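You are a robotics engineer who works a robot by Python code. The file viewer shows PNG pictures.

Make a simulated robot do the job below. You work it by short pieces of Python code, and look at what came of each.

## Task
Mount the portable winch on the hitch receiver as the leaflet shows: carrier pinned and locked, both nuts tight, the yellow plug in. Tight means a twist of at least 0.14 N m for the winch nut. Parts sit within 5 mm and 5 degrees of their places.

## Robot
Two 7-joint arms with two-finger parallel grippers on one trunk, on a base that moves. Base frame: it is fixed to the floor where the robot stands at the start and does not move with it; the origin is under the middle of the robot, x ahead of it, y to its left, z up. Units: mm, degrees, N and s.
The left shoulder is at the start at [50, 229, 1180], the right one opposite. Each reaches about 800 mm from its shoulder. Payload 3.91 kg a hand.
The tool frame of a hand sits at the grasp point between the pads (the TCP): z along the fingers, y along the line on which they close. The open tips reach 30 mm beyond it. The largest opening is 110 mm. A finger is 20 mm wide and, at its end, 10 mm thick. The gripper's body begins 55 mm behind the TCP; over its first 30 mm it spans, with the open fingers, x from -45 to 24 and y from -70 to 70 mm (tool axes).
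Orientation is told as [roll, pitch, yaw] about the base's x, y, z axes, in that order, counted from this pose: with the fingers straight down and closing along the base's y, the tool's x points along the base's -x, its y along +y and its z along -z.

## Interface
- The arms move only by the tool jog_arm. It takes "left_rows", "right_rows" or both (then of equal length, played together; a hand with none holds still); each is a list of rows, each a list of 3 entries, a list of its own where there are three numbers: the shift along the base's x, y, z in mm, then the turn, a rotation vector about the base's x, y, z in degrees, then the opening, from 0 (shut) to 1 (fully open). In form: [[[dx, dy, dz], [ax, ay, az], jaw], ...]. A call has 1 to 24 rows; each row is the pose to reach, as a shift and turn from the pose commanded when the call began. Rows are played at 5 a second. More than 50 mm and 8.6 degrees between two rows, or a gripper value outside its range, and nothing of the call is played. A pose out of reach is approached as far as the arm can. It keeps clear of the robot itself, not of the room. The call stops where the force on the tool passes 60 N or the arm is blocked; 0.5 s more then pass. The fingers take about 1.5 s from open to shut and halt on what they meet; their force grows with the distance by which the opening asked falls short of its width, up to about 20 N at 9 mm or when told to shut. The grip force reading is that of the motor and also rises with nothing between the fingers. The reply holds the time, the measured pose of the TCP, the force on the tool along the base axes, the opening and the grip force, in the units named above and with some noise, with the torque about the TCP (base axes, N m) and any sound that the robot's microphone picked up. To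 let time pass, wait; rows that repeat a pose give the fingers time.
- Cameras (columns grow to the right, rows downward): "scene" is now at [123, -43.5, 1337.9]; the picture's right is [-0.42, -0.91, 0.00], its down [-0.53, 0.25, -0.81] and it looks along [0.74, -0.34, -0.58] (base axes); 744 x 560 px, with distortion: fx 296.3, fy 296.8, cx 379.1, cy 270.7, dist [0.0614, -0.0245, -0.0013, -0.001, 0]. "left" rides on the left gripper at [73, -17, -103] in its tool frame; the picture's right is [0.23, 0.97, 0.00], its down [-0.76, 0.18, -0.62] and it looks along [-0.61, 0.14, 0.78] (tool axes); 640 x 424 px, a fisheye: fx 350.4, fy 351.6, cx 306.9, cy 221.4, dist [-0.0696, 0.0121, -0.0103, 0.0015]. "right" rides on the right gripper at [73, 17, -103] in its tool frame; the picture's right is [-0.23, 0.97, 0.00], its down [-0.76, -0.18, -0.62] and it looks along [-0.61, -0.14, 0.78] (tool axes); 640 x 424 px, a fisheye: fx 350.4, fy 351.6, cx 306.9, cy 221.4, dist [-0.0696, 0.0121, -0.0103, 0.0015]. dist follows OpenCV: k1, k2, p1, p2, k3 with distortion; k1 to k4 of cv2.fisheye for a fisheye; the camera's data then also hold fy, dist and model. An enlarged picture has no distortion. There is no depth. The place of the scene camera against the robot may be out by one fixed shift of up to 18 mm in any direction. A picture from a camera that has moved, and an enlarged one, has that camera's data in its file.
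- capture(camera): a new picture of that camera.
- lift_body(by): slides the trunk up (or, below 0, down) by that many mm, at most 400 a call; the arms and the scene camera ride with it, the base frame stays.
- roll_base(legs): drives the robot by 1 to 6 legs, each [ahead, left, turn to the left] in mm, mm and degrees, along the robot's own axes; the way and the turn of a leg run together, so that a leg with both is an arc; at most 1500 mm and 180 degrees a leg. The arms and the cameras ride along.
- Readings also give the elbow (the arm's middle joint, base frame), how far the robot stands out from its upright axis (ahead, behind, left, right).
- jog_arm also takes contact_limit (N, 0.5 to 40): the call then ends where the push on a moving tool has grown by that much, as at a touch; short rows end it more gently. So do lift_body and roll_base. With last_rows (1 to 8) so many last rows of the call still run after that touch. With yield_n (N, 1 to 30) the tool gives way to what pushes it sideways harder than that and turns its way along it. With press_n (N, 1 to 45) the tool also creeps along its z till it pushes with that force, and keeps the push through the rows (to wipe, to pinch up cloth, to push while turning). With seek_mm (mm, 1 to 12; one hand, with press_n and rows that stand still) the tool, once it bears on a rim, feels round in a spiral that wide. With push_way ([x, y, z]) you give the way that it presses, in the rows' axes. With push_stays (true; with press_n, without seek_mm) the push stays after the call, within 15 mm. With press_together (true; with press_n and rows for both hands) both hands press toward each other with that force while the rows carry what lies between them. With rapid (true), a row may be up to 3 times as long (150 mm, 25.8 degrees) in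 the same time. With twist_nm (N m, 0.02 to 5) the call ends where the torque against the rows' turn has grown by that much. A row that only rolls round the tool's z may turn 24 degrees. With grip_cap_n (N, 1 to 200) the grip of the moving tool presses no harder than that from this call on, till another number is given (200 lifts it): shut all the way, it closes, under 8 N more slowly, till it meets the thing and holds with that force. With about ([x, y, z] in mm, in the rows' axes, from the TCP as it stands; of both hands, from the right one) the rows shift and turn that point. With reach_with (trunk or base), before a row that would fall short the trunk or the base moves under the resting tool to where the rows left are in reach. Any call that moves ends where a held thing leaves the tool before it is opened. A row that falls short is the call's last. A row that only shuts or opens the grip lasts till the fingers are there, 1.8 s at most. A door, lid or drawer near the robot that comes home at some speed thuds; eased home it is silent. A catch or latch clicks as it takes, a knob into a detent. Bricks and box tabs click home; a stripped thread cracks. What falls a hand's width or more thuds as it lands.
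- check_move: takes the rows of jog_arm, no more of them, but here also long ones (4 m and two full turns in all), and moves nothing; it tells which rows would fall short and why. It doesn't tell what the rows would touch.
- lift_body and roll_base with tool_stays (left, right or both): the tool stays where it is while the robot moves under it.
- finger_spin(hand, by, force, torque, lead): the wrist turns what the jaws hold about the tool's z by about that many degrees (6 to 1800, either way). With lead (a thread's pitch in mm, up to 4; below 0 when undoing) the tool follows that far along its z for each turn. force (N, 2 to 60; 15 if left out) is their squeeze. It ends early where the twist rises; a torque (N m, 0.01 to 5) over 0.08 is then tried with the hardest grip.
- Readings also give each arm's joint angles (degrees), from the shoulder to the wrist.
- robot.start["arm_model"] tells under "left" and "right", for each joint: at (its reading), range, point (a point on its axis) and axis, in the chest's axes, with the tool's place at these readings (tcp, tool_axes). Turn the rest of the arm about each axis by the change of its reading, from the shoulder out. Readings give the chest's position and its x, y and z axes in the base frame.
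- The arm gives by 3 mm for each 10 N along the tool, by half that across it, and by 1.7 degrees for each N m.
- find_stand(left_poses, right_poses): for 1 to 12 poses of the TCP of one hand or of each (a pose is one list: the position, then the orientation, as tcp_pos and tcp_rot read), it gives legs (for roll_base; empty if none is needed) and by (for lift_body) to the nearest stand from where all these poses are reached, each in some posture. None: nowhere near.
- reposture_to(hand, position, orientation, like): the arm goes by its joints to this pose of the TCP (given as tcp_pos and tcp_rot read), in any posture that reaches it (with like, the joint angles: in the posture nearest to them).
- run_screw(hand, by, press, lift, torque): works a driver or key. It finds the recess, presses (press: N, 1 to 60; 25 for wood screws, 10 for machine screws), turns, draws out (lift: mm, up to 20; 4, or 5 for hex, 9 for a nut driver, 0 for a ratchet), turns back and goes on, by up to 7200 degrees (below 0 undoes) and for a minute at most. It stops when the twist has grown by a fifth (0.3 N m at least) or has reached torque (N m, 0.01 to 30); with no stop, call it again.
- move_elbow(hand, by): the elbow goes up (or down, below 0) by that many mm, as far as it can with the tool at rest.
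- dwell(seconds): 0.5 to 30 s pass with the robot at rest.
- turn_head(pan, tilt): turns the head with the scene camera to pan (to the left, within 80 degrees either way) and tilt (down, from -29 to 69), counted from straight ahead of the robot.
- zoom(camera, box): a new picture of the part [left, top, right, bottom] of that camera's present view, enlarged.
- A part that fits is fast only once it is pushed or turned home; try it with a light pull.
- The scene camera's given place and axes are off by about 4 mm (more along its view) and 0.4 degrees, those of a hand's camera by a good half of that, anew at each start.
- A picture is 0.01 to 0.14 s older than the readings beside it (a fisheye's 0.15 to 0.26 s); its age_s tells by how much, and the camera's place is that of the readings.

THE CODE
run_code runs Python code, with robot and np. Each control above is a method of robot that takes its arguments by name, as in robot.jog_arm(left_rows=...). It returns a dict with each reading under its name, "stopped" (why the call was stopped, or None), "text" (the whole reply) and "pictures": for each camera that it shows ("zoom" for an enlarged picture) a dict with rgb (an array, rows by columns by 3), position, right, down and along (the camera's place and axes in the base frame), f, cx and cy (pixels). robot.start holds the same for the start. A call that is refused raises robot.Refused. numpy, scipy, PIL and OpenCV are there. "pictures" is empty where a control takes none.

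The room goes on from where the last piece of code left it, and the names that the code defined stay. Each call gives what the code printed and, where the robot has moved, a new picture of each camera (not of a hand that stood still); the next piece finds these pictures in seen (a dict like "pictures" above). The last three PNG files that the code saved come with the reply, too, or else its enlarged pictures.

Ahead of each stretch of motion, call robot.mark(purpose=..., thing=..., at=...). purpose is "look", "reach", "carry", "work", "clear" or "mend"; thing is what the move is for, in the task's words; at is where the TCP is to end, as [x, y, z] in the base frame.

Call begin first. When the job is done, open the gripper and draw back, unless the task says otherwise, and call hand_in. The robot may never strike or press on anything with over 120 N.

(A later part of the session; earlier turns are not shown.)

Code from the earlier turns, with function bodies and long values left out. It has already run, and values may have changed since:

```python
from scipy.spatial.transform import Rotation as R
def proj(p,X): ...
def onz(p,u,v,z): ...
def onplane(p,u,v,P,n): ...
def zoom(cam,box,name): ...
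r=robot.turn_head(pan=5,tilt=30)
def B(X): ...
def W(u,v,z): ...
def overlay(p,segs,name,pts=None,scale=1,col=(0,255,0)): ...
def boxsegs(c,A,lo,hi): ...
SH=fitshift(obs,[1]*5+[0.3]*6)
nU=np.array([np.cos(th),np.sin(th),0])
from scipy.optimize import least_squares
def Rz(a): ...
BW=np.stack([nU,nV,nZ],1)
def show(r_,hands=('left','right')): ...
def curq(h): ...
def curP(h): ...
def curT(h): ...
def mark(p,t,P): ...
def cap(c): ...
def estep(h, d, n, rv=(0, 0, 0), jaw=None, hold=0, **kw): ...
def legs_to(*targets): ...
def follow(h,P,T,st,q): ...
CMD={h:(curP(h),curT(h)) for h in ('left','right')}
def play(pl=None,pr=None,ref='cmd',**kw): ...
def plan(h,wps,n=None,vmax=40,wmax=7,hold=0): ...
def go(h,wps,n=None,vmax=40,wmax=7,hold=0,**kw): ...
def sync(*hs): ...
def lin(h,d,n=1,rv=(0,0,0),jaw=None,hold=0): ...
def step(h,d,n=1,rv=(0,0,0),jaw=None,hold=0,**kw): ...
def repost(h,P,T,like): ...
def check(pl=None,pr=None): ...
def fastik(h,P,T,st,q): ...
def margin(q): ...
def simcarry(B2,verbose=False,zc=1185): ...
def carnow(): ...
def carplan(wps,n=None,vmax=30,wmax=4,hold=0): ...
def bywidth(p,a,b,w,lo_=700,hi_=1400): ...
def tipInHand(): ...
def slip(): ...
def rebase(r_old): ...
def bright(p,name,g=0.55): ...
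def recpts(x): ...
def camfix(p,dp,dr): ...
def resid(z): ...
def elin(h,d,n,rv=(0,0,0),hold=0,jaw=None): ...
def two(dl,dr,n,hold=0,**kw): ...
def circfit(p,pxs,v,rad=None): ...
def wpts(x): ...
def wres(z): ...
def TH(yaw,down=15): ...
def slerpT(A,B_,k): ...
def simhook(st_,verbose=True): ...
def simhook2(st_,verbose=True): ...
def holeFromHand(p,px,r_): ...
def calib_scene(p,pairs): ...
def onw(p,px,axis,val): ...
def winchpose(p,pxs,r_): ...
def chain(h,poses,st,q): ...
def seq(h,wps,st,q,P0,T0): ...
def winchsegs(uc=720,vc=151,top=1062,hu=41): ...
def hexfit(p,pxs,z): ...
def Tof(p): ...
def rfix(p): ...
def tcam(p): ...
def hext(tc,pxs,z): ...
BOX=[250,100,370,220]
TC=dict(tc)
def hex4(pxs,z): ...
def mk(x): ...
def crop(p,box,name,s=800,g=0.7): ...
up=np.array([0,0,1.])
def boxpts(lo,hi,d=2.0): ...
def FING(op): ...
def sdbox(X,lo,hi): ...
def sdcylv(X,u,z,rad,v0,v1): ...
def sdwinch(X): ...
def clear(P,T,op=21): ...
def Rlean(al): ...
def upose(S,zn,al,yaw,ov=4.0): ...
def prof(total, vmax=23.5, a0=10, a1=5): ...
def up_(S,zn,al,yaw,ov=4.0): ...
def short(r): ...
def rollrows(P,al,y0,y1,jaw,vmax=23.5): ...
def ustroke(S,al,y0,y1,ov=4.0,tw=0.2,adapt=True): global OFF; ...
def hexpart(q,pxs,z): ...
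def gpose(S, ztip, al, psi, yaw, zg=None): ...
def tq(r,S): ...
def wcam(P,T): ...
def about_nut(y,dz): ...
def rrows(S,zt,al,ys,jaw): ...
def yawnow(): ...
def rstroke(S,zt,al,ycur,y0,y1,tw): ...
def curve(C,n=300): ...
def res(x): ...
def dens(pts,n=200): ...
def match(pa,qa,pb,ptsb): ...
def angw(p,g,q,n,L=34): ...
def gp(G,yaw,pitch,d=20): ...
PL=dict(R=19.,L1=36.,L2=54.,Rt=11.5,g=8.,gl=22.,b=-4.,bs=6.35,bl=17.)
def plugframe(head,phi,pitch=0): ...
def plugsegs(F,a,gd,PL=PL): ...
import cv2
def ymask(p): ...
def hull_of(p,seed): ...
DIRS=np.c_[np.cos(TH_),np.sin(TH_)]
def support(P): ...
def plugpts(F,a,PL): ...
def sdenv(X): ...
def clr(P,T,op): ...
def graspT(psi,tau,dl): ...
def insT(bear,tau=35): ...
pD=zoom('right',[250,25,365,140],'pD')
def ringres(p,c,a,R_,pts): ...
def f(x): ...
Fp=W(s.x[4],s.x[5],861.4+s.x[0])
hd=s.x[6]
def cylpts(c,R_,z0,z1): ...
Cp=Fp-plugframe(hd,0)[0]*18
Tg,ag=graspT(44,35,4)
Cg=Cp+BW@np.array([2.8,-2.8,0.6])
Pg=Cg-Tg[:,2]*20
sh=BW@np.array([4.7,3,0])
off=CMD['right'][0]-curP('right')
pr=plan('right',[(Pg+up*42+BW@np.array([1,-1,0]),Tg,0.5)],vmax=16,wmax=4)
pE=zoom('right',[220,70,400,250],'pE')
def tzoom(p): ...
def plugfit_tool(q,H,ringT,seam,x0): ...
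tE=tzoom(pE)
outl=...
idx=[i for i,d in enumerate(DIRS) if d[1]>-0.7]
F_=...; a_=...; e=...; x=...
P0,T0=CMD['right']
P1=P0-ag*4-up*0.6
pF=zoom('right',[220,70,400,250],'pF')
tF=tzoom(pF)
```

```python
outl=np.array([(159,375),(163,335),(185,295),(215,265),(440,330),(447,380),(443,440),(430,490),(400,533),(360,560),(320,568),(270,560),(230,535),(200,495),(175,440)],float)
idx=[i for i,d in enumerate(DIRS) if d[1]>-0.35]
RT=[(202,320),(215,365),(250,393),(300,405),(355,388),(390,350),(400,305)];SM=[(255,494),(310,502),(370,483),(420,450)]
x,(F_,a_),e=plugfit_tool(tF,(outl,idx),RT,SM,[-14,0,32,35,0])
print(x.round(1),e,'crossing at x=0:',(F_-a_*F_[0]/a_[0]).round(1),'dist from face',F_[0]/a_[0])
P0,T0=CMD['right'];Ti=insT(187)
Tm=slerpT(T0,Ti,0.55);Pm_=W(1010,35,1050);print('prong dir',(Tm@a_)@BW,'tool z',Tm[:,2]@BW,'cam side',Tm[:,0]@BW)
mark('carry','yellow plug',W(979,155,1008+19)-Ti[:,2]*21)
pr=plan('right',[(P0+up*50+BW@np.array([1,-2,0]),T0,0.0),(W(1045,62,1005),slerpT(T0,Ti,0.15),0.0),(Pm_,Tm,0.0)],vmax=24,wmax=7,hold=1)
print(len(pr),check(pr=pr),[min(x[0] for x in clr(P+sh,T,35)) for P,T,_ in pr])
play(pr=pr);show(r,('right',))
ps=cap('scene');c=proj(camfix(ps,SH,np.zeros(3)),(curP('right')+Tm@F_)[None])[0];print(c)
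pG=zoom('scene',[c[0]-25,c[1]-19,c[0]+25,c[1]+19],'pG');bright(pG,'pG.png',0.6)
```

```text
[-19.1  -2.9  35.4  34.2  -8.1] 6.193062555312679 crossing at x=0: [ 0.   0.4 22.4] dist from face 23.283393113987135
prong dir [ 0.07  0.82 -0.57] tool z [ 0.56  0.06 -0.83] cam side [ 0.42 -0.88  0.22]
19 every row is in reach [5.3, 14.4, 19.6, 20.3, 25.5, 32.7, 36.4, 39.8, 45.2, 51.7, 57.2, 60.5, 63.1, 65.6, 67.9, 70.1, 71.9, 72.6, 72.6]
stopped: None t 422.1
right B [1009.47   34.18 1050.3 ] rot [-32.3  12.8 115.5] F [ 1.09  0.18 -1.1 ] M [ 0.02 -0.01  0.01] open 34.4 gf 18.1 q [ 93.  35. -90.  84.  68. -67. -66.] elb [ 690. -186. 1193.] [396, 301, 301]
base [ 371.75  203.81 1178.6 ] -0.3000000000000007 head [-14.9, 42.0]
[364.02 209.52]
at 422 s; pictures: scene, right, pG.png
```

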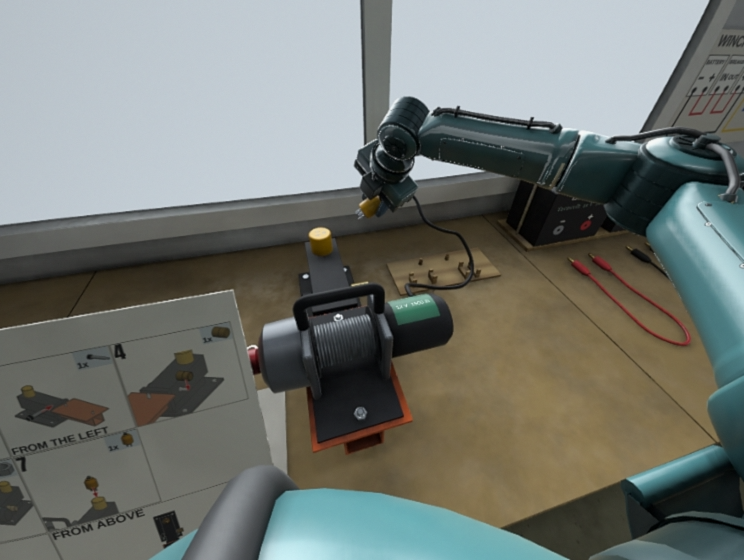

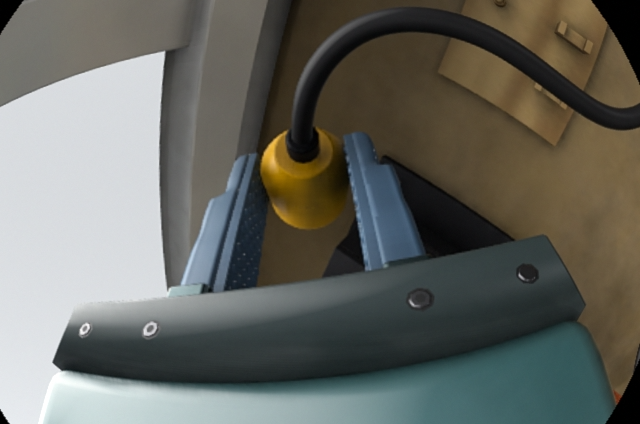

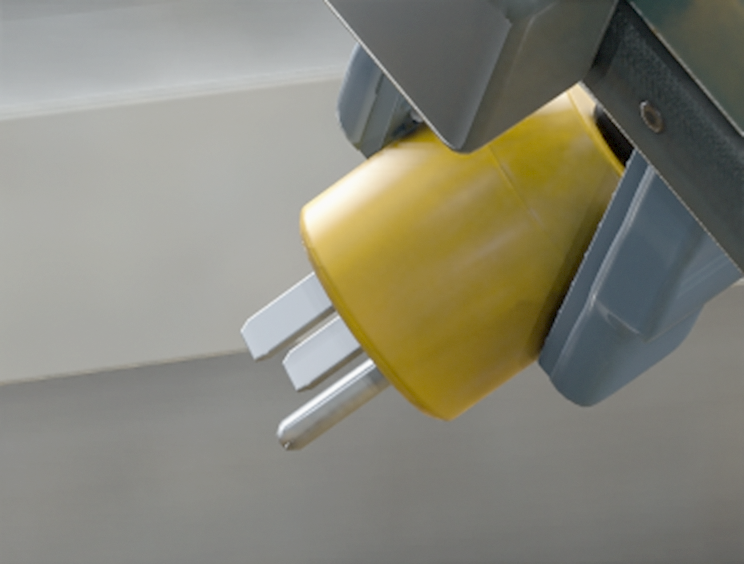

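```python
pH=zoom('right',[255,115,360,235],'pH');tH=tzoom(pH);bright(pH,'pH.png',0.6)
crop(pG,(225,190,475,460),'c1.png',g=0.8)
Pnow,Tnow=curP('right').copy(),CMD['right'][1].copy()
print(np.degrees(R.from_matrix(curT('right')@Tnow.T).as_rotvec()))
print(x)
```

```text
[-0.17 -0.07  0.28]
[-19.06  -2.87  35.39  34.22  -8.08]
at 422 s; pictures: pH.png, c1.png
```

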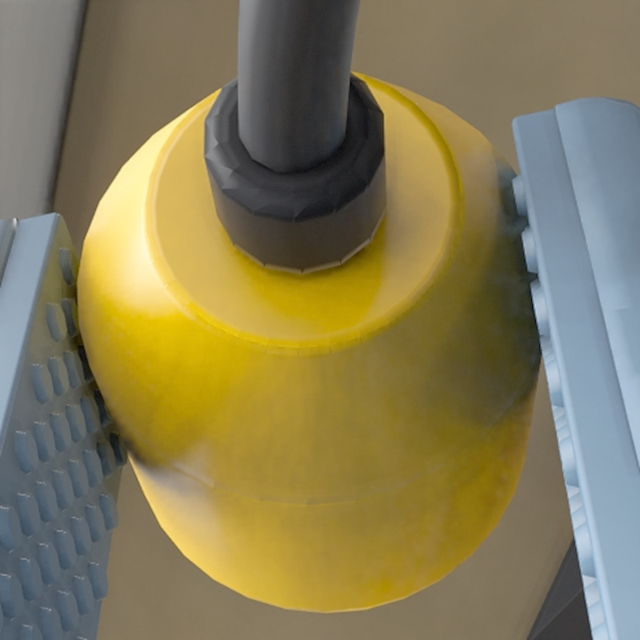

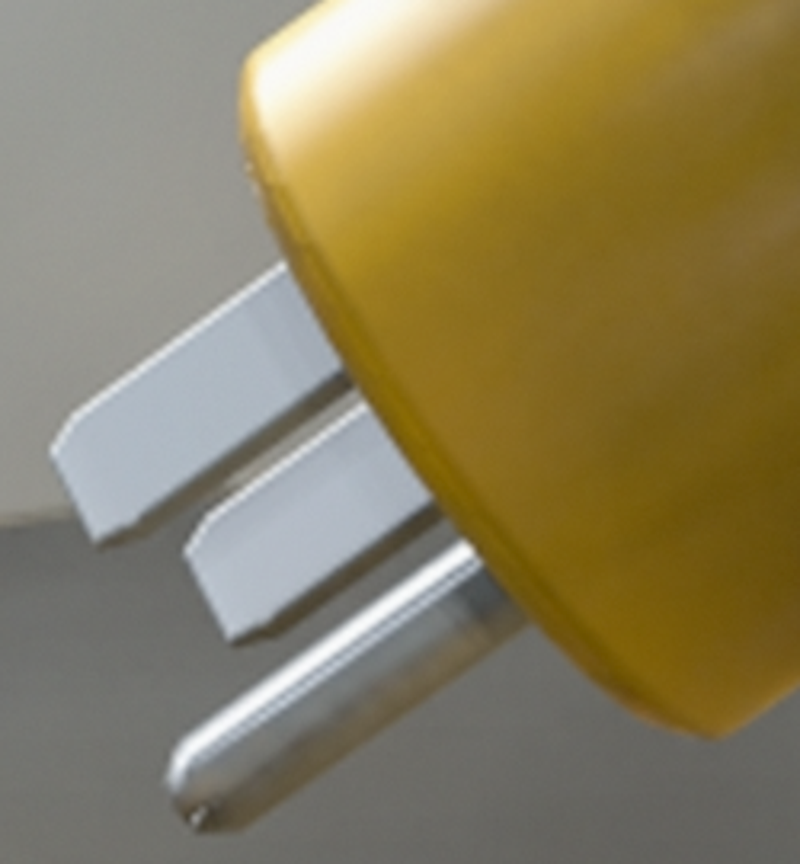

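```python
sG_=camfix(pG,SH+np.array([-6,4,4]),np.array([-0.36,-0.44,0]))
tG=dict(sG_);tG['position']=Tnow.T@(np.array(sG_['position'])-Pnow)
for k in ('right','down','along'): tG[k]=Tnow.T@np.array(sG_[k])
print(proj(tG,np.array([[-10,-18.2,30],[-10,18.2,30],[10,-18.2,30],[10,18.2,30]])))
outH=np.array([(78,300),(82,250),(100,195),(140,142),(185,110),(420,98),(470,125),(505,165),(540,360),(533,430),(515,490),(480,545),(430,587),(380,606),(325,613),(270,605),(215,580),(170,540),(135,475),(95,385)],float)
RTH=[(150,170),(148,230),(175,295),(230,337),(300,350),(370,338),(430,290),(461,220),(455,160),(420,105)]
SMH=[(190,480),(250,499),(320,505),(400,490)]
outG=np.array([(303,208),(360,168),(420,128),(449,419),(495,389),(540,358),(300,222),(305,245),(325,290),(360,345),(400,392),(430,414)],float)
def frame(x):
    t1,t2,ro=np.radians(x[3:6]);a=np.array([-np.cos(t1)*np.cos(t2),np.sin(t2),np.sin(t1)*np.cos(t2)])
    yv=np.array([0,1.,0]);yv=yv-a*(a@yv);yv/=np.linalg.norm(yv);n=np.cross(a,yv);n*=-np.sign(n[2])   # n: toward the wrist
    return x[:3],a,np.cos(ro)*n+np.sin(ro)*yv,n,yv
def sildist(q,F,a,pl,pts):
    P=proj(q,plugpts(F,a,pl)).astype(np.float32);h=cv2.convexHull(P)
    return [cv2.pointPolygonTest(h,(float(u),float(v)),True) for u,v in pts]
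def sildist(q,F,a,pl,pts):
    from scipy.spatial import ConvexHull
    P=proj(q,plugpts(F,a,pl));E=ConvexHull(P).equations
    return list((np.asarray(pts)@E[:,:2].T+E[:,2]).max(1))
def linedist(q,A,Bq,px):
    p_=proj(q,np.array([A,Bq]));d=p_[1]-p_[0];d/=np.linalg.norm(d);e=np.array(px)-p_[0];return d[0]*e[1]-d[1]*e[0]
def f(x):
    F,a,gd,n,yv=frame(x);pl=dict(R=x[6],L1=x[7],L2=x[8],Rt=x[9]);g,b,bs,gl,bl=x[10:15];q=camfix(tG,x[15:18],np.zeros(3));s_=np.cross(a,gd)
    e=[v/2 for v in sildist(tH,F,a,pl,outH)+ringres(tH,F-a*pl['L2'],a,pl['Rt'],RTH)+ringres(tH,F-a*pl['L1'],a,pl['R'],SMH)]
    e+=[v/1.5 for v in sildist(q,F,a,pl,outG)+ringres(q,F-a*pl['L1'],a,pl['R'],[(490,148),(520,195),(545,225)])+ringres(q,F-a*pl['L2'],a,pl['Rt'],[(580,104),(595,130),(615,162)])]
    e+=list((proj(q,np.array([[-10,-18.0,30],[-10,18.0,30]]))-[(367,158),(539,362)]).ravel()/3)
    G=F+gd*g;e+=list(proj(q,(G+a*gl)[None])[0]-(284.4,443.8))+[linedist(q,G,G+a*gl,(382,372))]
    Bs=[F+gd*b+s_*bs*k for k in (1,-1)];pb=[proj(q,(c+a*bl)[None])[0] for c in Bs];o=np.argsort([p_[1] for p_ in pb])
    for i,t_,r_ in zip(o,[(249.4,346.3),(291.3,376.9)],[(325,290.6),(351,333)]):
        e+=list(pb[i]-t_)+[linedist(q,Bs[i],Bs[i]+a*bl,r_)]
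    e+=[(g-b-12.3)/0.7,(bs-6.4)/0.2,(x[6]-17.9)/0.3]+list(x[15:18]/4)
    return np.array(e)
x0=np.r_[-16,0,33,35,0,80,18,29,42,11,7,-5.5,6.4,21,17,0,0,0]
s=least_squares(f,x0,loss='soft_l1',f_scale=1.5);XF=s.x;print(XF.round(2),s.cost);print(np.sqrt(np.diag(np.linalg.inv(s.jac.T@s.jac))).round(2))
PF,PA,PGd,n_,y_=frame(XF);PL.update(R=XF[6],L1=XF[7],L2=XF[8],Rt=XF[9],g=XF[10],b=XF[11],bs=XF[12],gl=XF[13],bl=XF[14])
sg=plugsegs(PF,PA,PGd,PL)+boxsegs(np.zeros(3),np.eye(3),(-10,18,10),(10,28,30))+boxsegs(np.zeros(3),np.eye(3),(-10,-28,10),(10,-18,30))
overlay(camfix(tG,XF[15:18],np.zeros(3)),sg,'o1.png');overlay(tH,sg,'o2.png')
print('crossing',PF-PA*PF[0]/PA[0],PF[0]/PA[0])
```

```text
[[362.03 199.57]
 [525.54 393.85]
 [468.91 128.59]
 [631.21 320.49]]
[-20.62  -2.95  37.96  33.36  -7.82  71.    18.87  27.83  41.33  11.74   8.65  -4.3    6.54  20.7   16.79 -14.6    9.77 -24.31] 96.13220777768228
[0.38 0.12 0.56 0.27 0.17 1.42 0.1  0.34 0.29 0.09 0.25 0.2  0.21 0.27 0.23 1.9  1.05 3.42]
crossing [ 0.    0.44 24.39] 24.91474295595243
at 422 s; pictures: o1.png, o2.png
```

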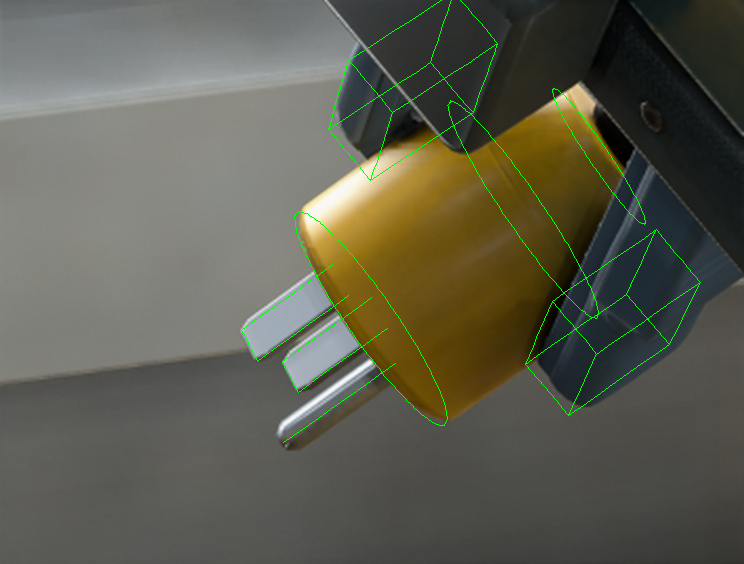

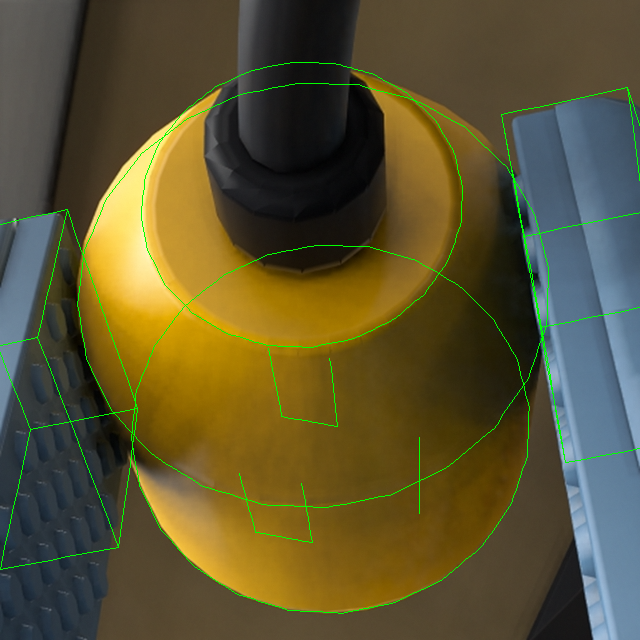

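```python
def f(x):
    F,a,gd,n,yv=frame(x);pl=dict(R=x[6],L1=x[7],L2=x[8],Rt=x[9]);g,b,bs,gl,bl=x[10:15];q=camfix(tG,x[15:18],np.zeros(3));s_=np.cross(a,gd)
    e=[v/2 for v in sildist(tH,F,a,pl,outH)+ringres(tH,F-a*pl['L2'],a,pl['Rt']-0.3,RTH)+ringres(tH,F-a*pl['L1'],a,pl['R'],SMH)]
    e+=[v/1.5 for v in sildist(q,F,a,pl,outG)]+[v/3 for v in ringres(q,F-a*pl['L1'],a,pl['R'],[(490,148),(520,195),(545,225)])+ringres(q,F-a*pl['L2'],a,pl['Rt'],[(580,104),(595,130),(615,162)])]
    e+=list((proj(q,np.array([[-9.7,-18.9,29.7],[-9.7,18.9,29.7]]))-[(367,158),(539,362)]).ravel()/5)
    G=F+gd*g;e+=list((proj(q,(G+a*gl)[None])[0]-(284.4,443.8))/1.5)+[linedist(q,G,G+a*gl,(382,372))/1.5]
    Bs=[F+gd*b+s_*bs*k for k in (1,-1)];pb=[proj(q,(c+a*bl)[None])[0] for c in Bs];o=np.argsort([p_[1] for p_ in pb])
    for i,t_,r_ in zip(o,[(249.4,346.3),(291.3,376.9)],[(325,290.6),(351,333)]):
        e+=list((pb[i]-t_)/1.5)+[linedist(q,Bs[i],Bs[i]+a*bl,r_)/1.5]
    e+=[(g-b-12.3)/0.7,(bs-6.4)/0.15,(x[6]-18.0)/0.15]+list(x[15:18]/4)
    return np.array(e)
s=least_squares(f,x0);XF=s.x;print(XF.round(2),s.cost);print(np.sqrt(np.diag(np.linalg.inv(s.jac.T@s.jac))).round(2));print(s.fun.round(1))
PF,PA,PGd,n_,y_=frame(XF);PL.update(R=XF[6],L1=XF[7],L2=XF[8],Rt=XF[9],g=XF[10],b=XF[11],bs=XF[12],gl=XF[13],bl=XF[14])
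sg=plugsegs(PF,PA,PGd,PL)+boxsegs(np.zeros(3),np.eye(3),(-10,18.7,10),(10,28,30))+boxsegs(np.zeros(3),np.eye(3),(-10,-28,10),(10,-18.7,30))
overlay(camfix(tG,XF[15:18],np.zeros(3)),sg,'o1.png');overlay(tH,sg,'o2.png')
print('crossing',PF-PA*PF[0]/PA[0],PF[0]/PA[0])
```

```text
[-20.25  -2.93  36.62  34.85  -8.    70.87  18.32  30.84  43.33  11.57   8.31  -4.27   6.4   20.6   16.89  -7.39   4.98  -9.62] 38.08623888160031
[0.31 0.1  0.45 0.21 0.15 1.37 0.07 0.24 0.29 0.07 0.25 0.19 0.14 0.26 0.2  1.29 0.68 2.16]
[-0.6  0.1  1.7  1.9 -0.4 -1.2  0.1 -1.5  0.2  2.7  0.7  0.   0.5 -0.2 -0.2 -0.3 -0.2  0.3  0.6  1.2  0.5  1.3  0.3  0.1  0.6  0.9  0.3  0.1  0.3  1.   1.2
  0.5  0.5  0.4  0.3 -0.6 -2.8 -1.5 -0.5 -0.  -0.1 -0.4  0.6  1.1  0.6 -1.2  1.   0.6  0.6  0.3  0.3  0.7  0.1  3.2 -0.9  2.  -0.4 -0.5  0.5 -0.3 -0.   0.3
  0.  -0.3  0.3  0.4 -0.   2.1 -1.8  1.2 -2.4]
crossing [ 0.    0.54 22.52] 24.913096912476043
at 422 s; pictures: o1.png, o2.png
```

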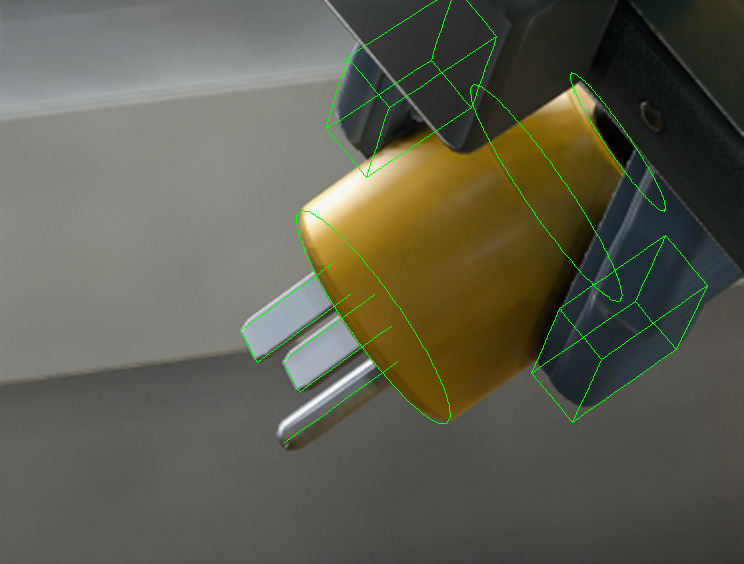

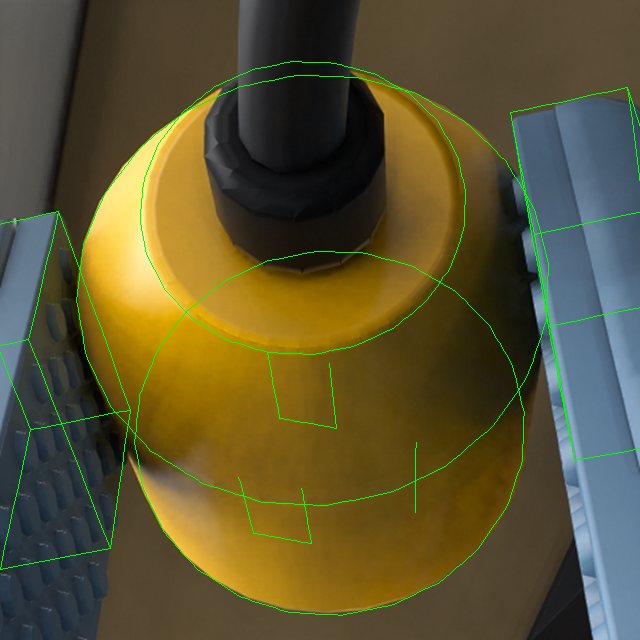

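```python
def Tins(rot=0):
    A=np.array([PA,PGd,np.cross(PA,PGd)]).T
    a=np.array([0,0,-1.]);g=BW@Rz(rot)@np.array([0,-1.,0]);Bm=np.array([a,g,np.cross(a,g)]).T
    return Bm@A.T
Ti=Tins();print('tool axes in bench\n',(BW.T@Ti).round(2))
def Pins(u,v,z,T=None): return W(u,v,z)-(Ti if T is None else T)@PF
for z in (1060,1030,1008): print(z,B(Pins(979,154,z)).round(),clr(Pins(979,154,z)+sh,Ti,36))
for z in (1050,1060,1070):
    wc=wcam(Pins(979,154,z),Ti);cam0=dict(cap('right'))
    print(z,proj(wc,np.array([W(979,146,1008),W(985.4,158.3,1008),W(972.6,158.3,1008)])).round(),proj(wc,plugpts(W(979,154,z),-up,PL))[:,1].max())
Ppre=Pins(979,154,1062)
P0,T0=CMD['right']
pr=plan('right',[((P0+Ppre)/2+up*22,slerpT(T0,Ti,0.6),0.0),(Ppre,Ti,0.0)],vmax=22,wmax=7,hold=1)
print(len(pr),check(pr=pr),[min(x[0] for x in clr(P+sh,T,35)) for P,T,_ in pr],[round(B(P+T@(PF+PA*21))[2]) for P,T,_ in pr])
```

```text
tool axes in bench
 [[ 0.5   0.32  0.8 ]
 [ 0.3  -0.94  0.19]
 [ 0.81  0.14 -0.57]]
1060 [ 961.  150. 1098.] [(72.4, 'handle'), (62.9, 'socket')]
1030 [ 961.  150. 1068.] [(47.9, 'handle'), (33.1, 'socket')]
1008 [ 961.  150. 1046.] [(29.9, 'handle'), (11.4, 'socket')]
1050 [[396. 648.]
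 [305. 580.]
 [284. 681.]] 689.0525164318359
1060 [[396. 671.]
 [309. 606.]
 [288. 702.]] 689.0525164318359
1070 [[396. 693.]
 [313. 629.]
 [293. 722.]] 689.0525164318359
16 every row is in reach [73.6, 76.0, 79.2, 77.1, 75.2, 73.7, 72.3, 70.8, 69.1, 68.0, 67.7, 67.4, 66.4, 65.3, 64.9, 64.9] [1008, 1013, 1020, 1025, 1030, 1034, 1037, 1039, 1039, 1040, 1040, 1040, 1041, 1041, 1041, 1041]
at 422 s; pictures: scene
```

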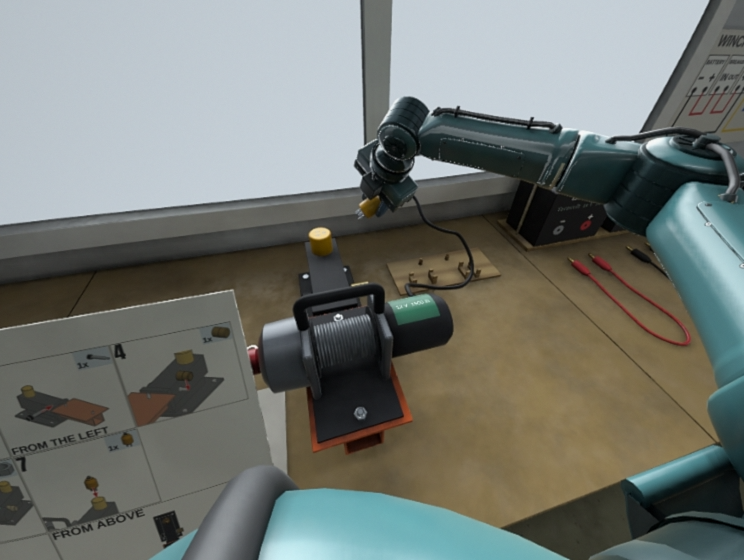

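```python
Ppre=Pins(1001,151,1048)
wc=wcam(Ppre,Ti);print(proj(wc,np.array([W(979,146,1008),W(985.4,158.3,1008),W(972.6,158.3,1008),W(958,154,1008)])).round())
pr=plan('right',[((P0+Ppre)/2+up*16+BW@np.array([6,0,0]),slerpT(T0,Ti,0.55),0.0),(Ppre,Ti,0.0)],vmax=22,wmax=7,hold=1)
print(len(pr),check(pr=pr),[B(P+T@(PF+PA*21)).round().tolist() for P,T,_ in pr[4::3]])
play(pr=pr);show(r,('right',))
kC=zoom('right',[240,170,380,310],'kC');tC=tzoom(kC);bright(kC,'kC.png',1.2)
pI=zoom('right',[255,115,360,235],'pI');bright(pI,'pI.png',0.8)
Pnow,Tnow=curP('right').copy(),CMD['right'][1].copy()
```

```text
[[334. 820.]
 [241. 746.]
 [218. 854.]
 [227. 989.]]
16 every row is in reach [[1019.0, 95.0, 1023.0], [1014.0, 111.0, 1027.0], [1008.0, 128.0, 1026.0], [1002.0, 148.0, 1027.0]]
stopped: None t 425.6
right B [ 983.14  145.96 1085.2 ] rot [  14.2   54.3 -149.1] F [ 0.73 -0.02 -1.1 ] M [ 0.06  0.02 -0.02] open 34.5 gf 18.6 q [ 104.   28. -105.   99.   47.  -55. -114.] elb [ 698. -158. 1241.] [388, 188, 188]
base [ 371.75  203.81 1174.2 ] -0.3000000000000007 head [-14.9, 42.0]
at 426 s; pictures: scene, right, kC.png, pI.png
```

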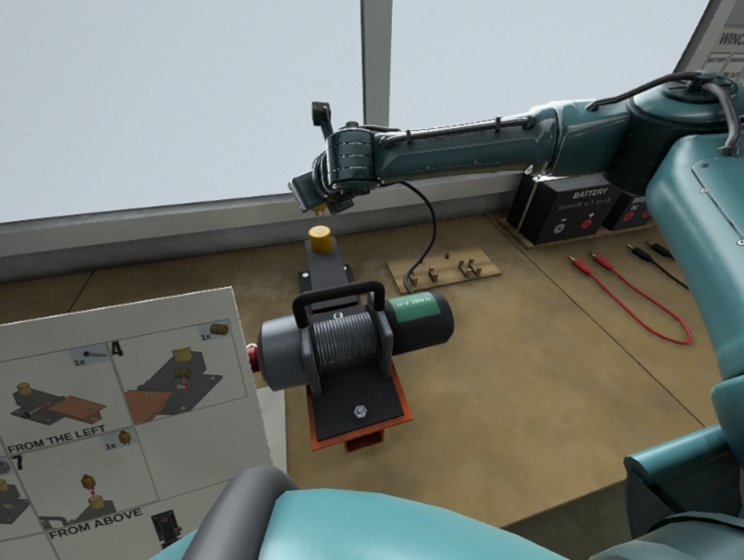

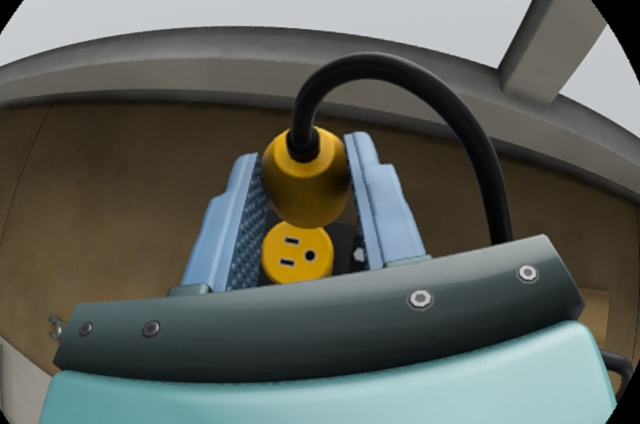

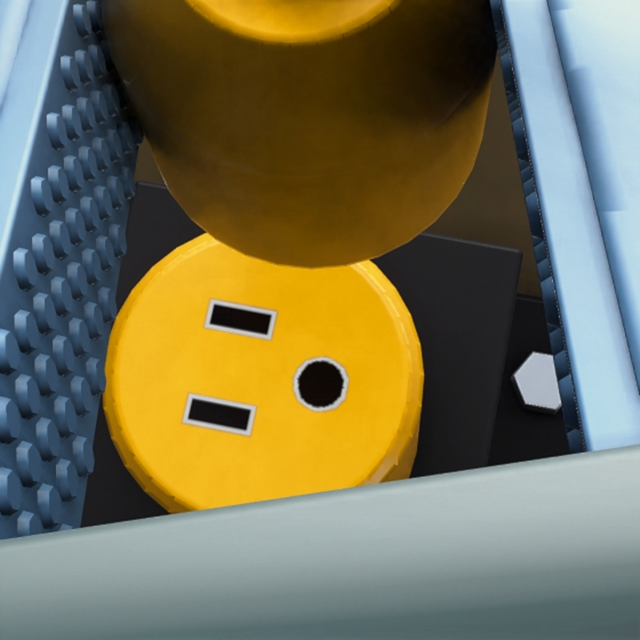

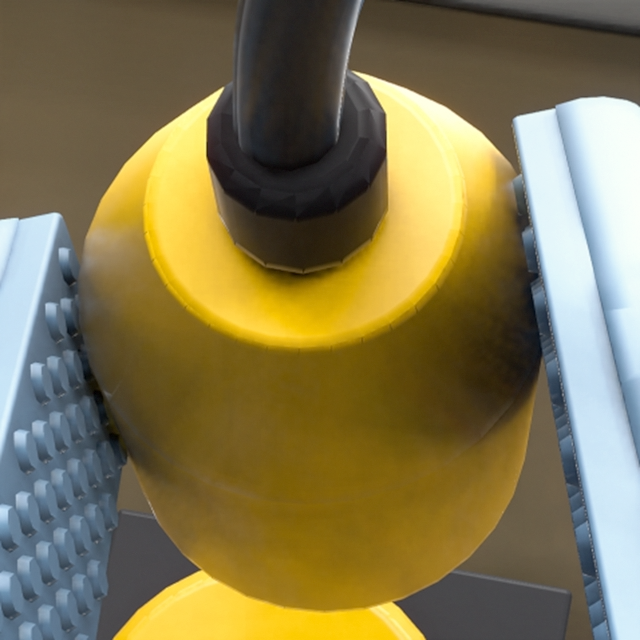

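```python
wC=dict(tC);wC['position']=Pnow+Tnow@tC['position']
for k in ('right','down','along'): wC[k]=Tnow@np.array(tC[k])
Fw=Pnow+Tnow@PF;print('face',B(Fw))
for z in (1005,1007.5,1010):
    a1,a2,g_=[B(onz(wC,*q,z)) for q in [(241.5,319.5),(220,414.5),(321,384.5)]]
    m=(a1+a2)/2;gd=(g_-m);L=np.linalg.norm(gd)
    rim=np.array([B(onz(wC,*q,z-1.5))[:2] for q in [(105,370),(122,305),(165,255),(110,420),(135,470),(165,510),(385,275),(412,320),(423,375)]])
    A=np.c_[2*rim,np.ones(len(rim))];s_=np.linalg.lstsq(A,(rim**2).sum(1),rcond=None)[0]
    print(z,'slots',np.linalg.norm(a1-a2).round(2),'g-b',L.round(2),'axis pt',(m+gd/L*4.27).round(2),'heading',np.degrees(np.arctan2(gd[1],gd[0])).round(1),np.degrees(np.arctan2(*(a1-a2)[[1,0]])).round(1),'rim c',s_[:2].round(2),np.sqrt(s_[2]+s_[:2]@s_[:2]).round(2))
pJ=zoom('scene',[292,200,352,260],'pJ');bright(pJ,'pJ.png',0.7)
```

```text
face [1001.36  149.82 1047.62]
1005 slots 13.12 g-b 12.27 axis pt [ 979.58  154.56 1005.  ] heading -90.4 -0.3 rim c [979.69 154.64] 21.42
1007.5 slots 12.96 g-b 12.12 axis pt [ 979.11  154.21 1007.5 ] heading -90.4 -0.3 rim c [979.23 154.35] 21.15
1010 slots 12.8 g-b 11.96 axis pt [ 978.64  153.86 1010.  ] heading -90.4 -0.3 rim c [978.76 154.06] 20.89
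at 426 s; pictures: pJ.png
```

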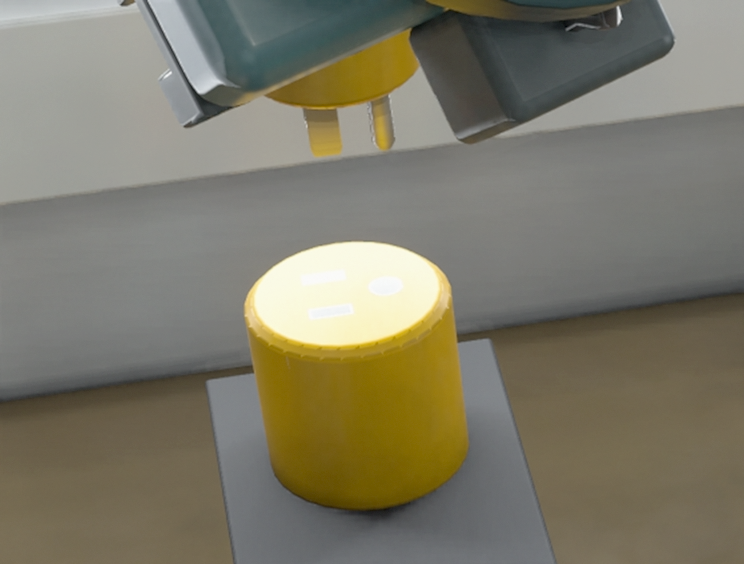

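```python
P0,T0=CMD['right'];d=BW@np.array([979.1-1001.36,154.25-149.82,1032-1047.62])
T1=R.from_rotvec([0,0,np.radians(-0.4)]).as_matrix()@T0
P1=P0+T0@PF+d-T1@PF
pr=plan('right',[(P0+d*np.array([0.75,0.75,0.35]),T1,0.0),(P1,T1,0.0)],vmax=8,hold=1)
play(pr=pr);print(short(r),B(curP('right')+T1@PF))
pJ=zoom('scene',[298,208,344,250],'pJ');bright(pJ,'pJ.png',0.9)
kD=zoom('right',[240,130,380,270],'kD');tD=tzoom(kD);bright(kD,'kD.png',0.9)
Pnow,Tnow=curP('right').copy(),T1.copy()
```

```text
t427.1 B[ 959.8  150.3 1069.4] F[ 0.2 -0.3 -0.4] M[ 0.06  0.02 -0.03] open 34.5 gf 17.9 q7 -108  [ 978.03  154.   1031.82]
at 427 s; pictures: scene, right, pJ.png, kD.png
```

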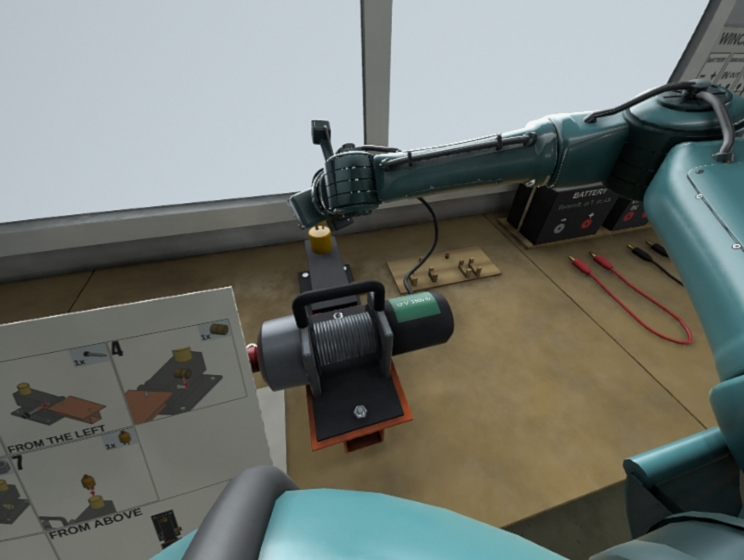

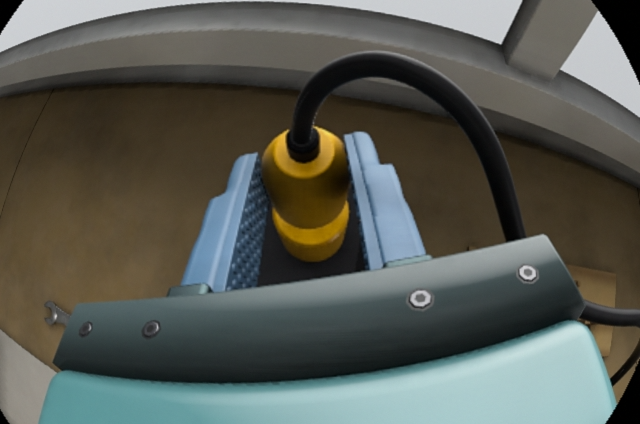

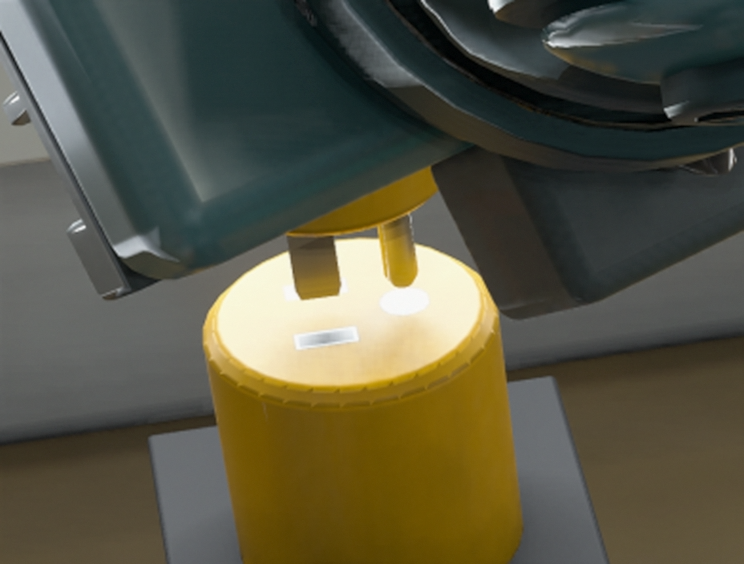

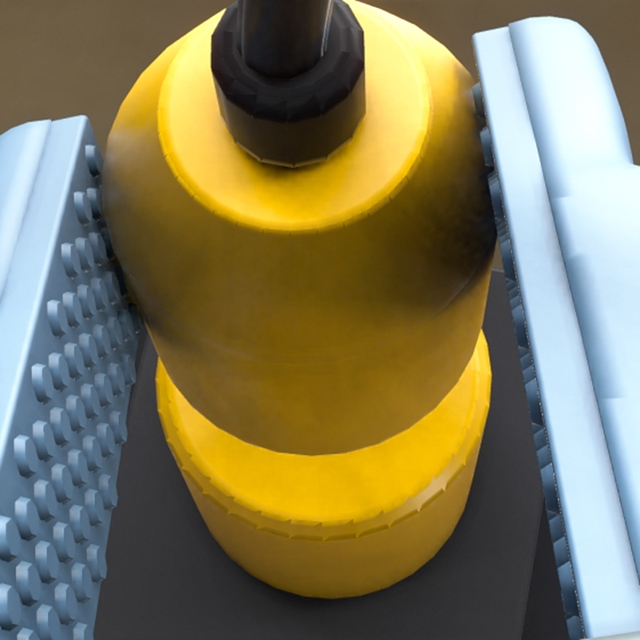

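```python
wD=dict(tD);wD['position']=Pnow+Tnow@tD['position']
for k in ('right','down','along'): wD[k]=Tnow@np.array(tD[k])
Fw=B(Pnow+Tnow@PF)
rimpx=[(156,385),(160,412),(176,452),(207,492),(252,522),(320,539),(382,529),(436,496),(471,451),(488,400),(490,360)]
for z in (1006.5,1007.5,1008.5):
    rim=np.array([B(onz(wD,*q,z-1.5))[:2] for q in rimpx]);A=np.c_[2*rim,np.ones(len(rim))];s_=np.linalg.lstsq(A,(rim**2).sum(1),rcond=None)[0]
    print(z,'socket-plug',(s_[:2]-Fw[:2]).round(2),np.sqrt(s_[2]+s_[:2]@s_[:2]).round(2))
# scene view: offsets of prong tips to holes
sJ=camfix(pJ,SH+np.array([-6,4,4]),np.array([-0.36,-0.44,0]))
for nm,pt,ph in [('blade',(321,297),(326,338.5)),('ground',(402,286),(404,300))]:
    H_=onz(sJ,*ph,1007.5);Xt=onplane(sJ,*pt,H_,nU);print(nm,((Xt-H_)@BW).round(2),'expected gap',Fw[2]-1007.5-(PL['bl'] if nm=='blade' else PL['gl']))
overlay(wD,plugsegs(Pnow+Tnow@PF,Tnow@PA,Tnow@PGd,PL),'o1.png')
```

```text
1006.5 socket-plug [0.08 0.23] 21.14
1007.5 socket-plug [-0.24  0.13] 21.03
1008.5 socket-plug [-0.56  0.03] 20.91
blade [ 0.   -0.24  7.09] expected gap 7.427554842824566
ground [ 0.   -0.01  2.43] expected gap 3.7178246469484293
at 427 s; pictures: o1.png
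```

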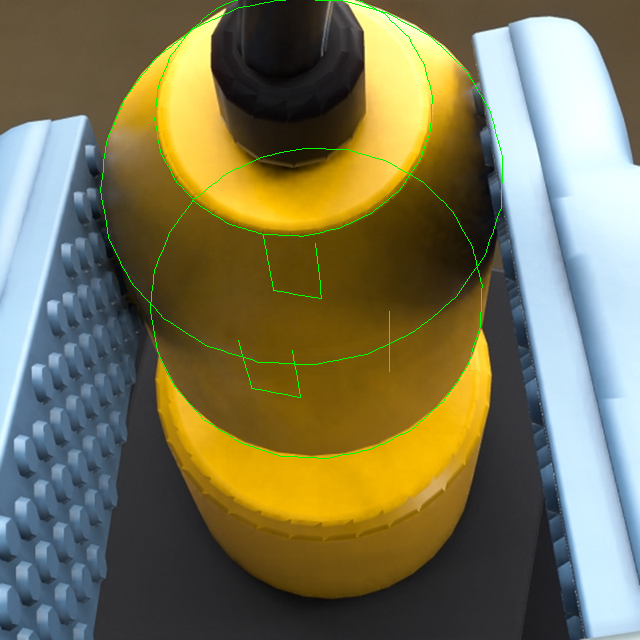

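```python
P0,T0=CMD['right'];mark('work','yellow plug',P0-up*24.3)
pr=[(P0-up*d+BW@np.array([-0.1,0.15,0]),T0,0.0) for d in np.arange(1.5,27.1,1.5)]
play(pr=pr,contact_limit=7);print(short(r),B(curP('right')+T0@PF));print([l for l in r['text'].split('\n') if 'sound' in l or 'hear' in l])
pJ=zoom('scene',[298,208,344,250],'pJ');bright(pJ,'pJ.png',0.9)
kE=zoom('right',[240,130,380,270],'kE');bright(kE,'kE.png',0.9)
```

```text
t430.3 B[ 959.2  150.1 1056. ] F[-1.1  0.4 -2. ] M[0.08 0.11 0.  ] open 34.0 gf 18.0 q7 -107 stopped in row 13 (right hand): the force on the tool changed by as much as was asked; the commanded pose now lies on the row's line, as far along as the tool got [ 977.45  153.85 1018.42]
[]
at 430 s; pictures: scene, right, pJ.png, kE.png
```

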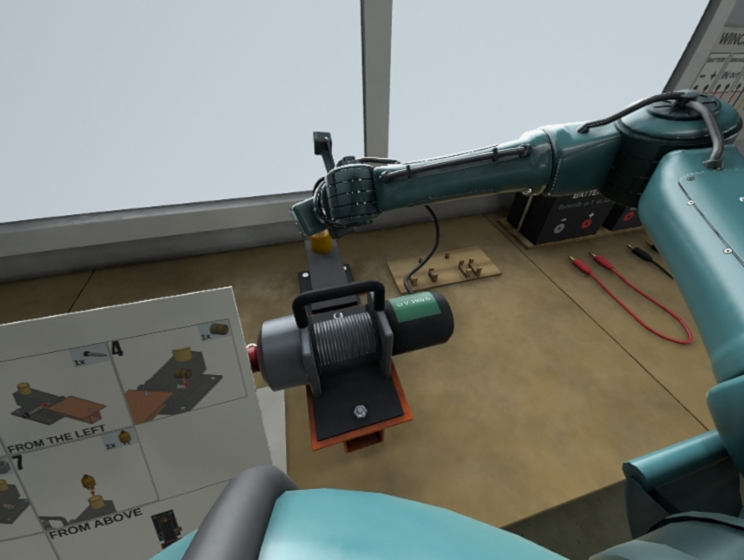

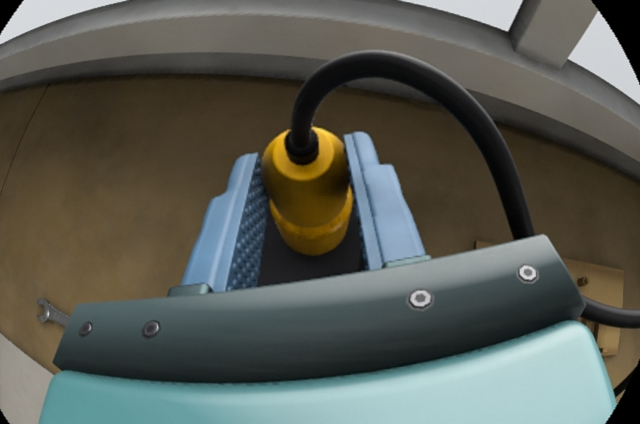

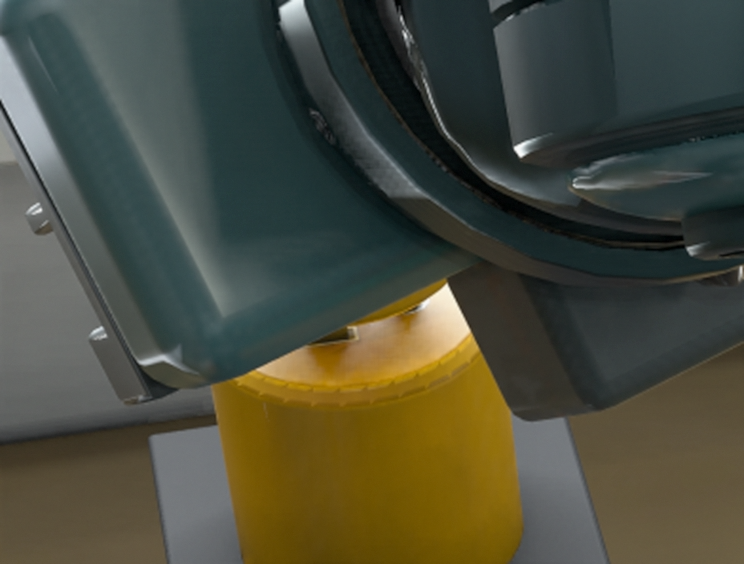

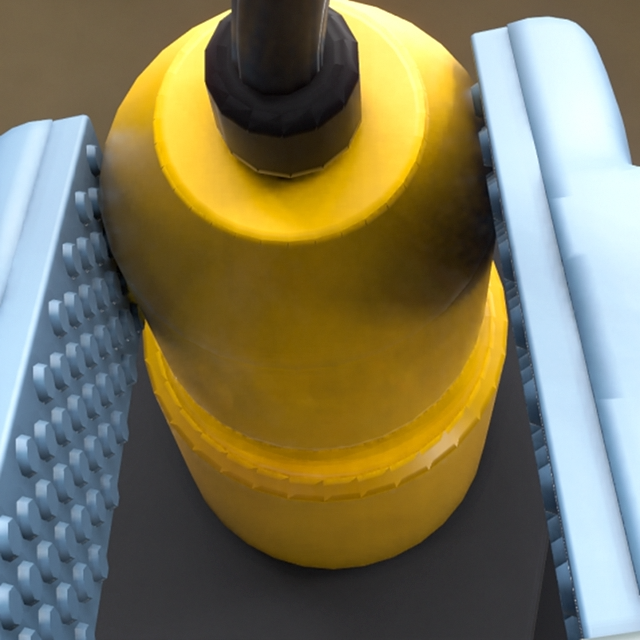

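```python
print(r['text'][:250])
P0,_=CMD['right'];CMD['right']=(P0,T0)
pr=[(P0-up*d,T0,0.0) for d in np.arange(1.5,18.1,1.5)]
play(pr=pr,contact_limit=20);print(short(r),B(curP('right')+T0@PF));print(r['text'][:250]);print(r['text'][-250:])
kE=zoom('right',[240,130,380,270],'kE');bright(kE,'kE.png',0.9)
```

```text
t: 430.3
left_tcp_pos: [745.4, 502.4, 1117.1]
left_tcp_rot: [0.3, -0.2, -74.4]
left_contact_force: [-0.3, 0.0, 0.5]
left_moment: [-0.02, 0.0, 0.04]
left_opening: 46.2
left_gripper_force: 0.1
left_joint angles: [94.9, 111.9, -64.9, 123.7, -74.1, 115.1
t433.4 B[ 958.6  153.9 1052.6] F[-0.8  1.1  2.1] M[0.2  0.06 0.21] open 32.9 gf 19.7 q7 -106 stopped in row 12 (right hand): the force on the tool changed by as much as was asked; the commanded pose now lies on the row's line, as far along as the tool got [ 976.87  157.63 1015.02]
t: 433.4
left_tcp_pos: [745.1, 502.7, 1117.3]
left_tcp_rot: [0.3, -0.3, -74.4]
left_contact_force: [0.0, 0.2, -0.4]
left_moment: [0.04, -0.01, 0.01]
left_opening: 46.2
left_gripper_force: 0.0
left_joint angles: [94.9, 111.9, -64.8, 123.6, -74.1, 115.
0004], [0.2565, 0.9665, -0.0002], [-0.0003, 0.0003, 1.0]]
head pan, tilt: [-14.9, 41.9]
stopped in row 12 (right hand): the force on the tool changed by as much as was asked; the commanded pose now lies on the row's line, as far along as the tool got
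at 433 s; pictures: scene, right, kE.png
```

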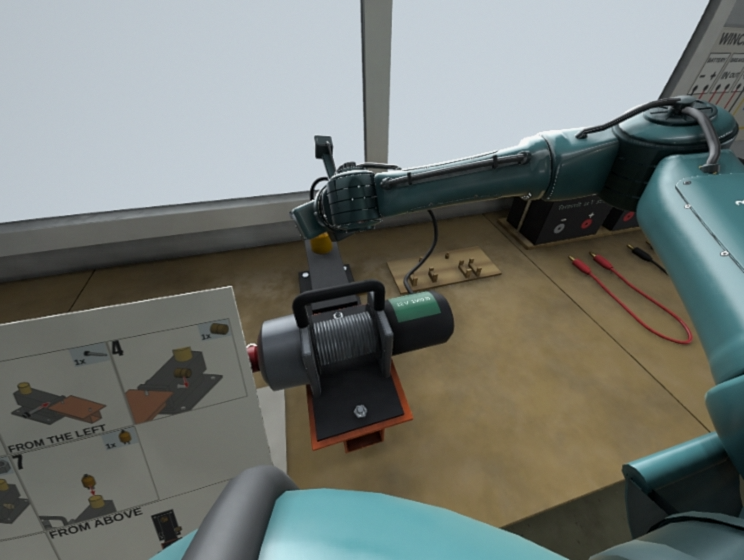

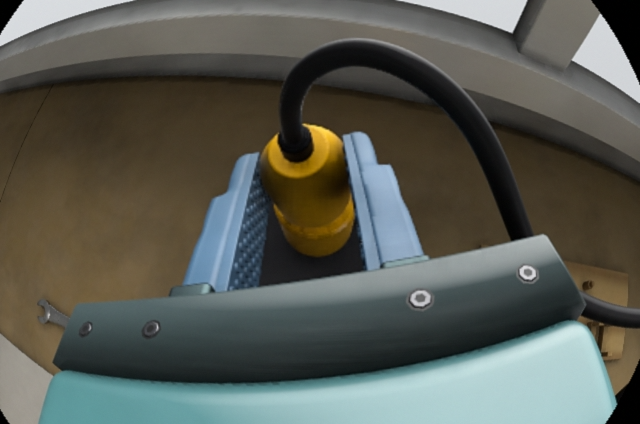

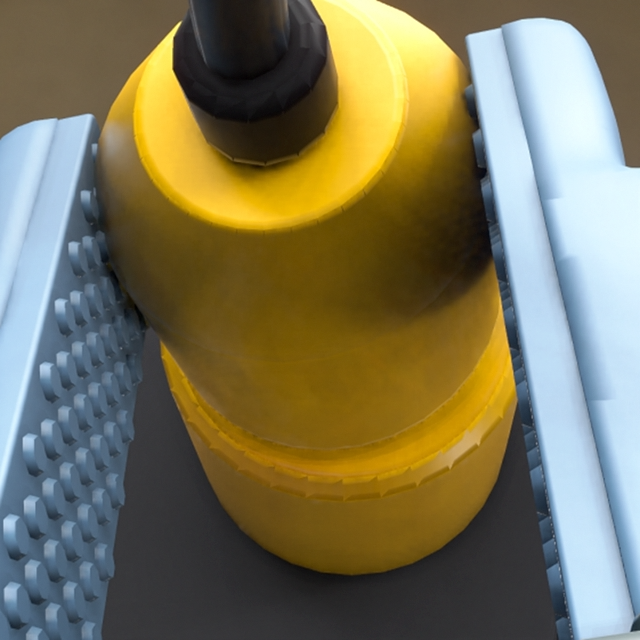

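```python
pK=zoom('right',[250,110,365,260],'pK');tK=tzoom(pK);bright(pK,'pK.png',0.8)
pJ=zoom('scene',[298,208,344,250],'pJ');bright(pJ,'pJ.png',0.9)
tE2=tzoom(kE)
print(np.degrees(R.from_matrix(curT('right')@T0.T).as_rotvec())@BW)
```

```text
[ 0.63 -0.72  0.63]
at 433 s; pictures: pK.png, pJ.png
```

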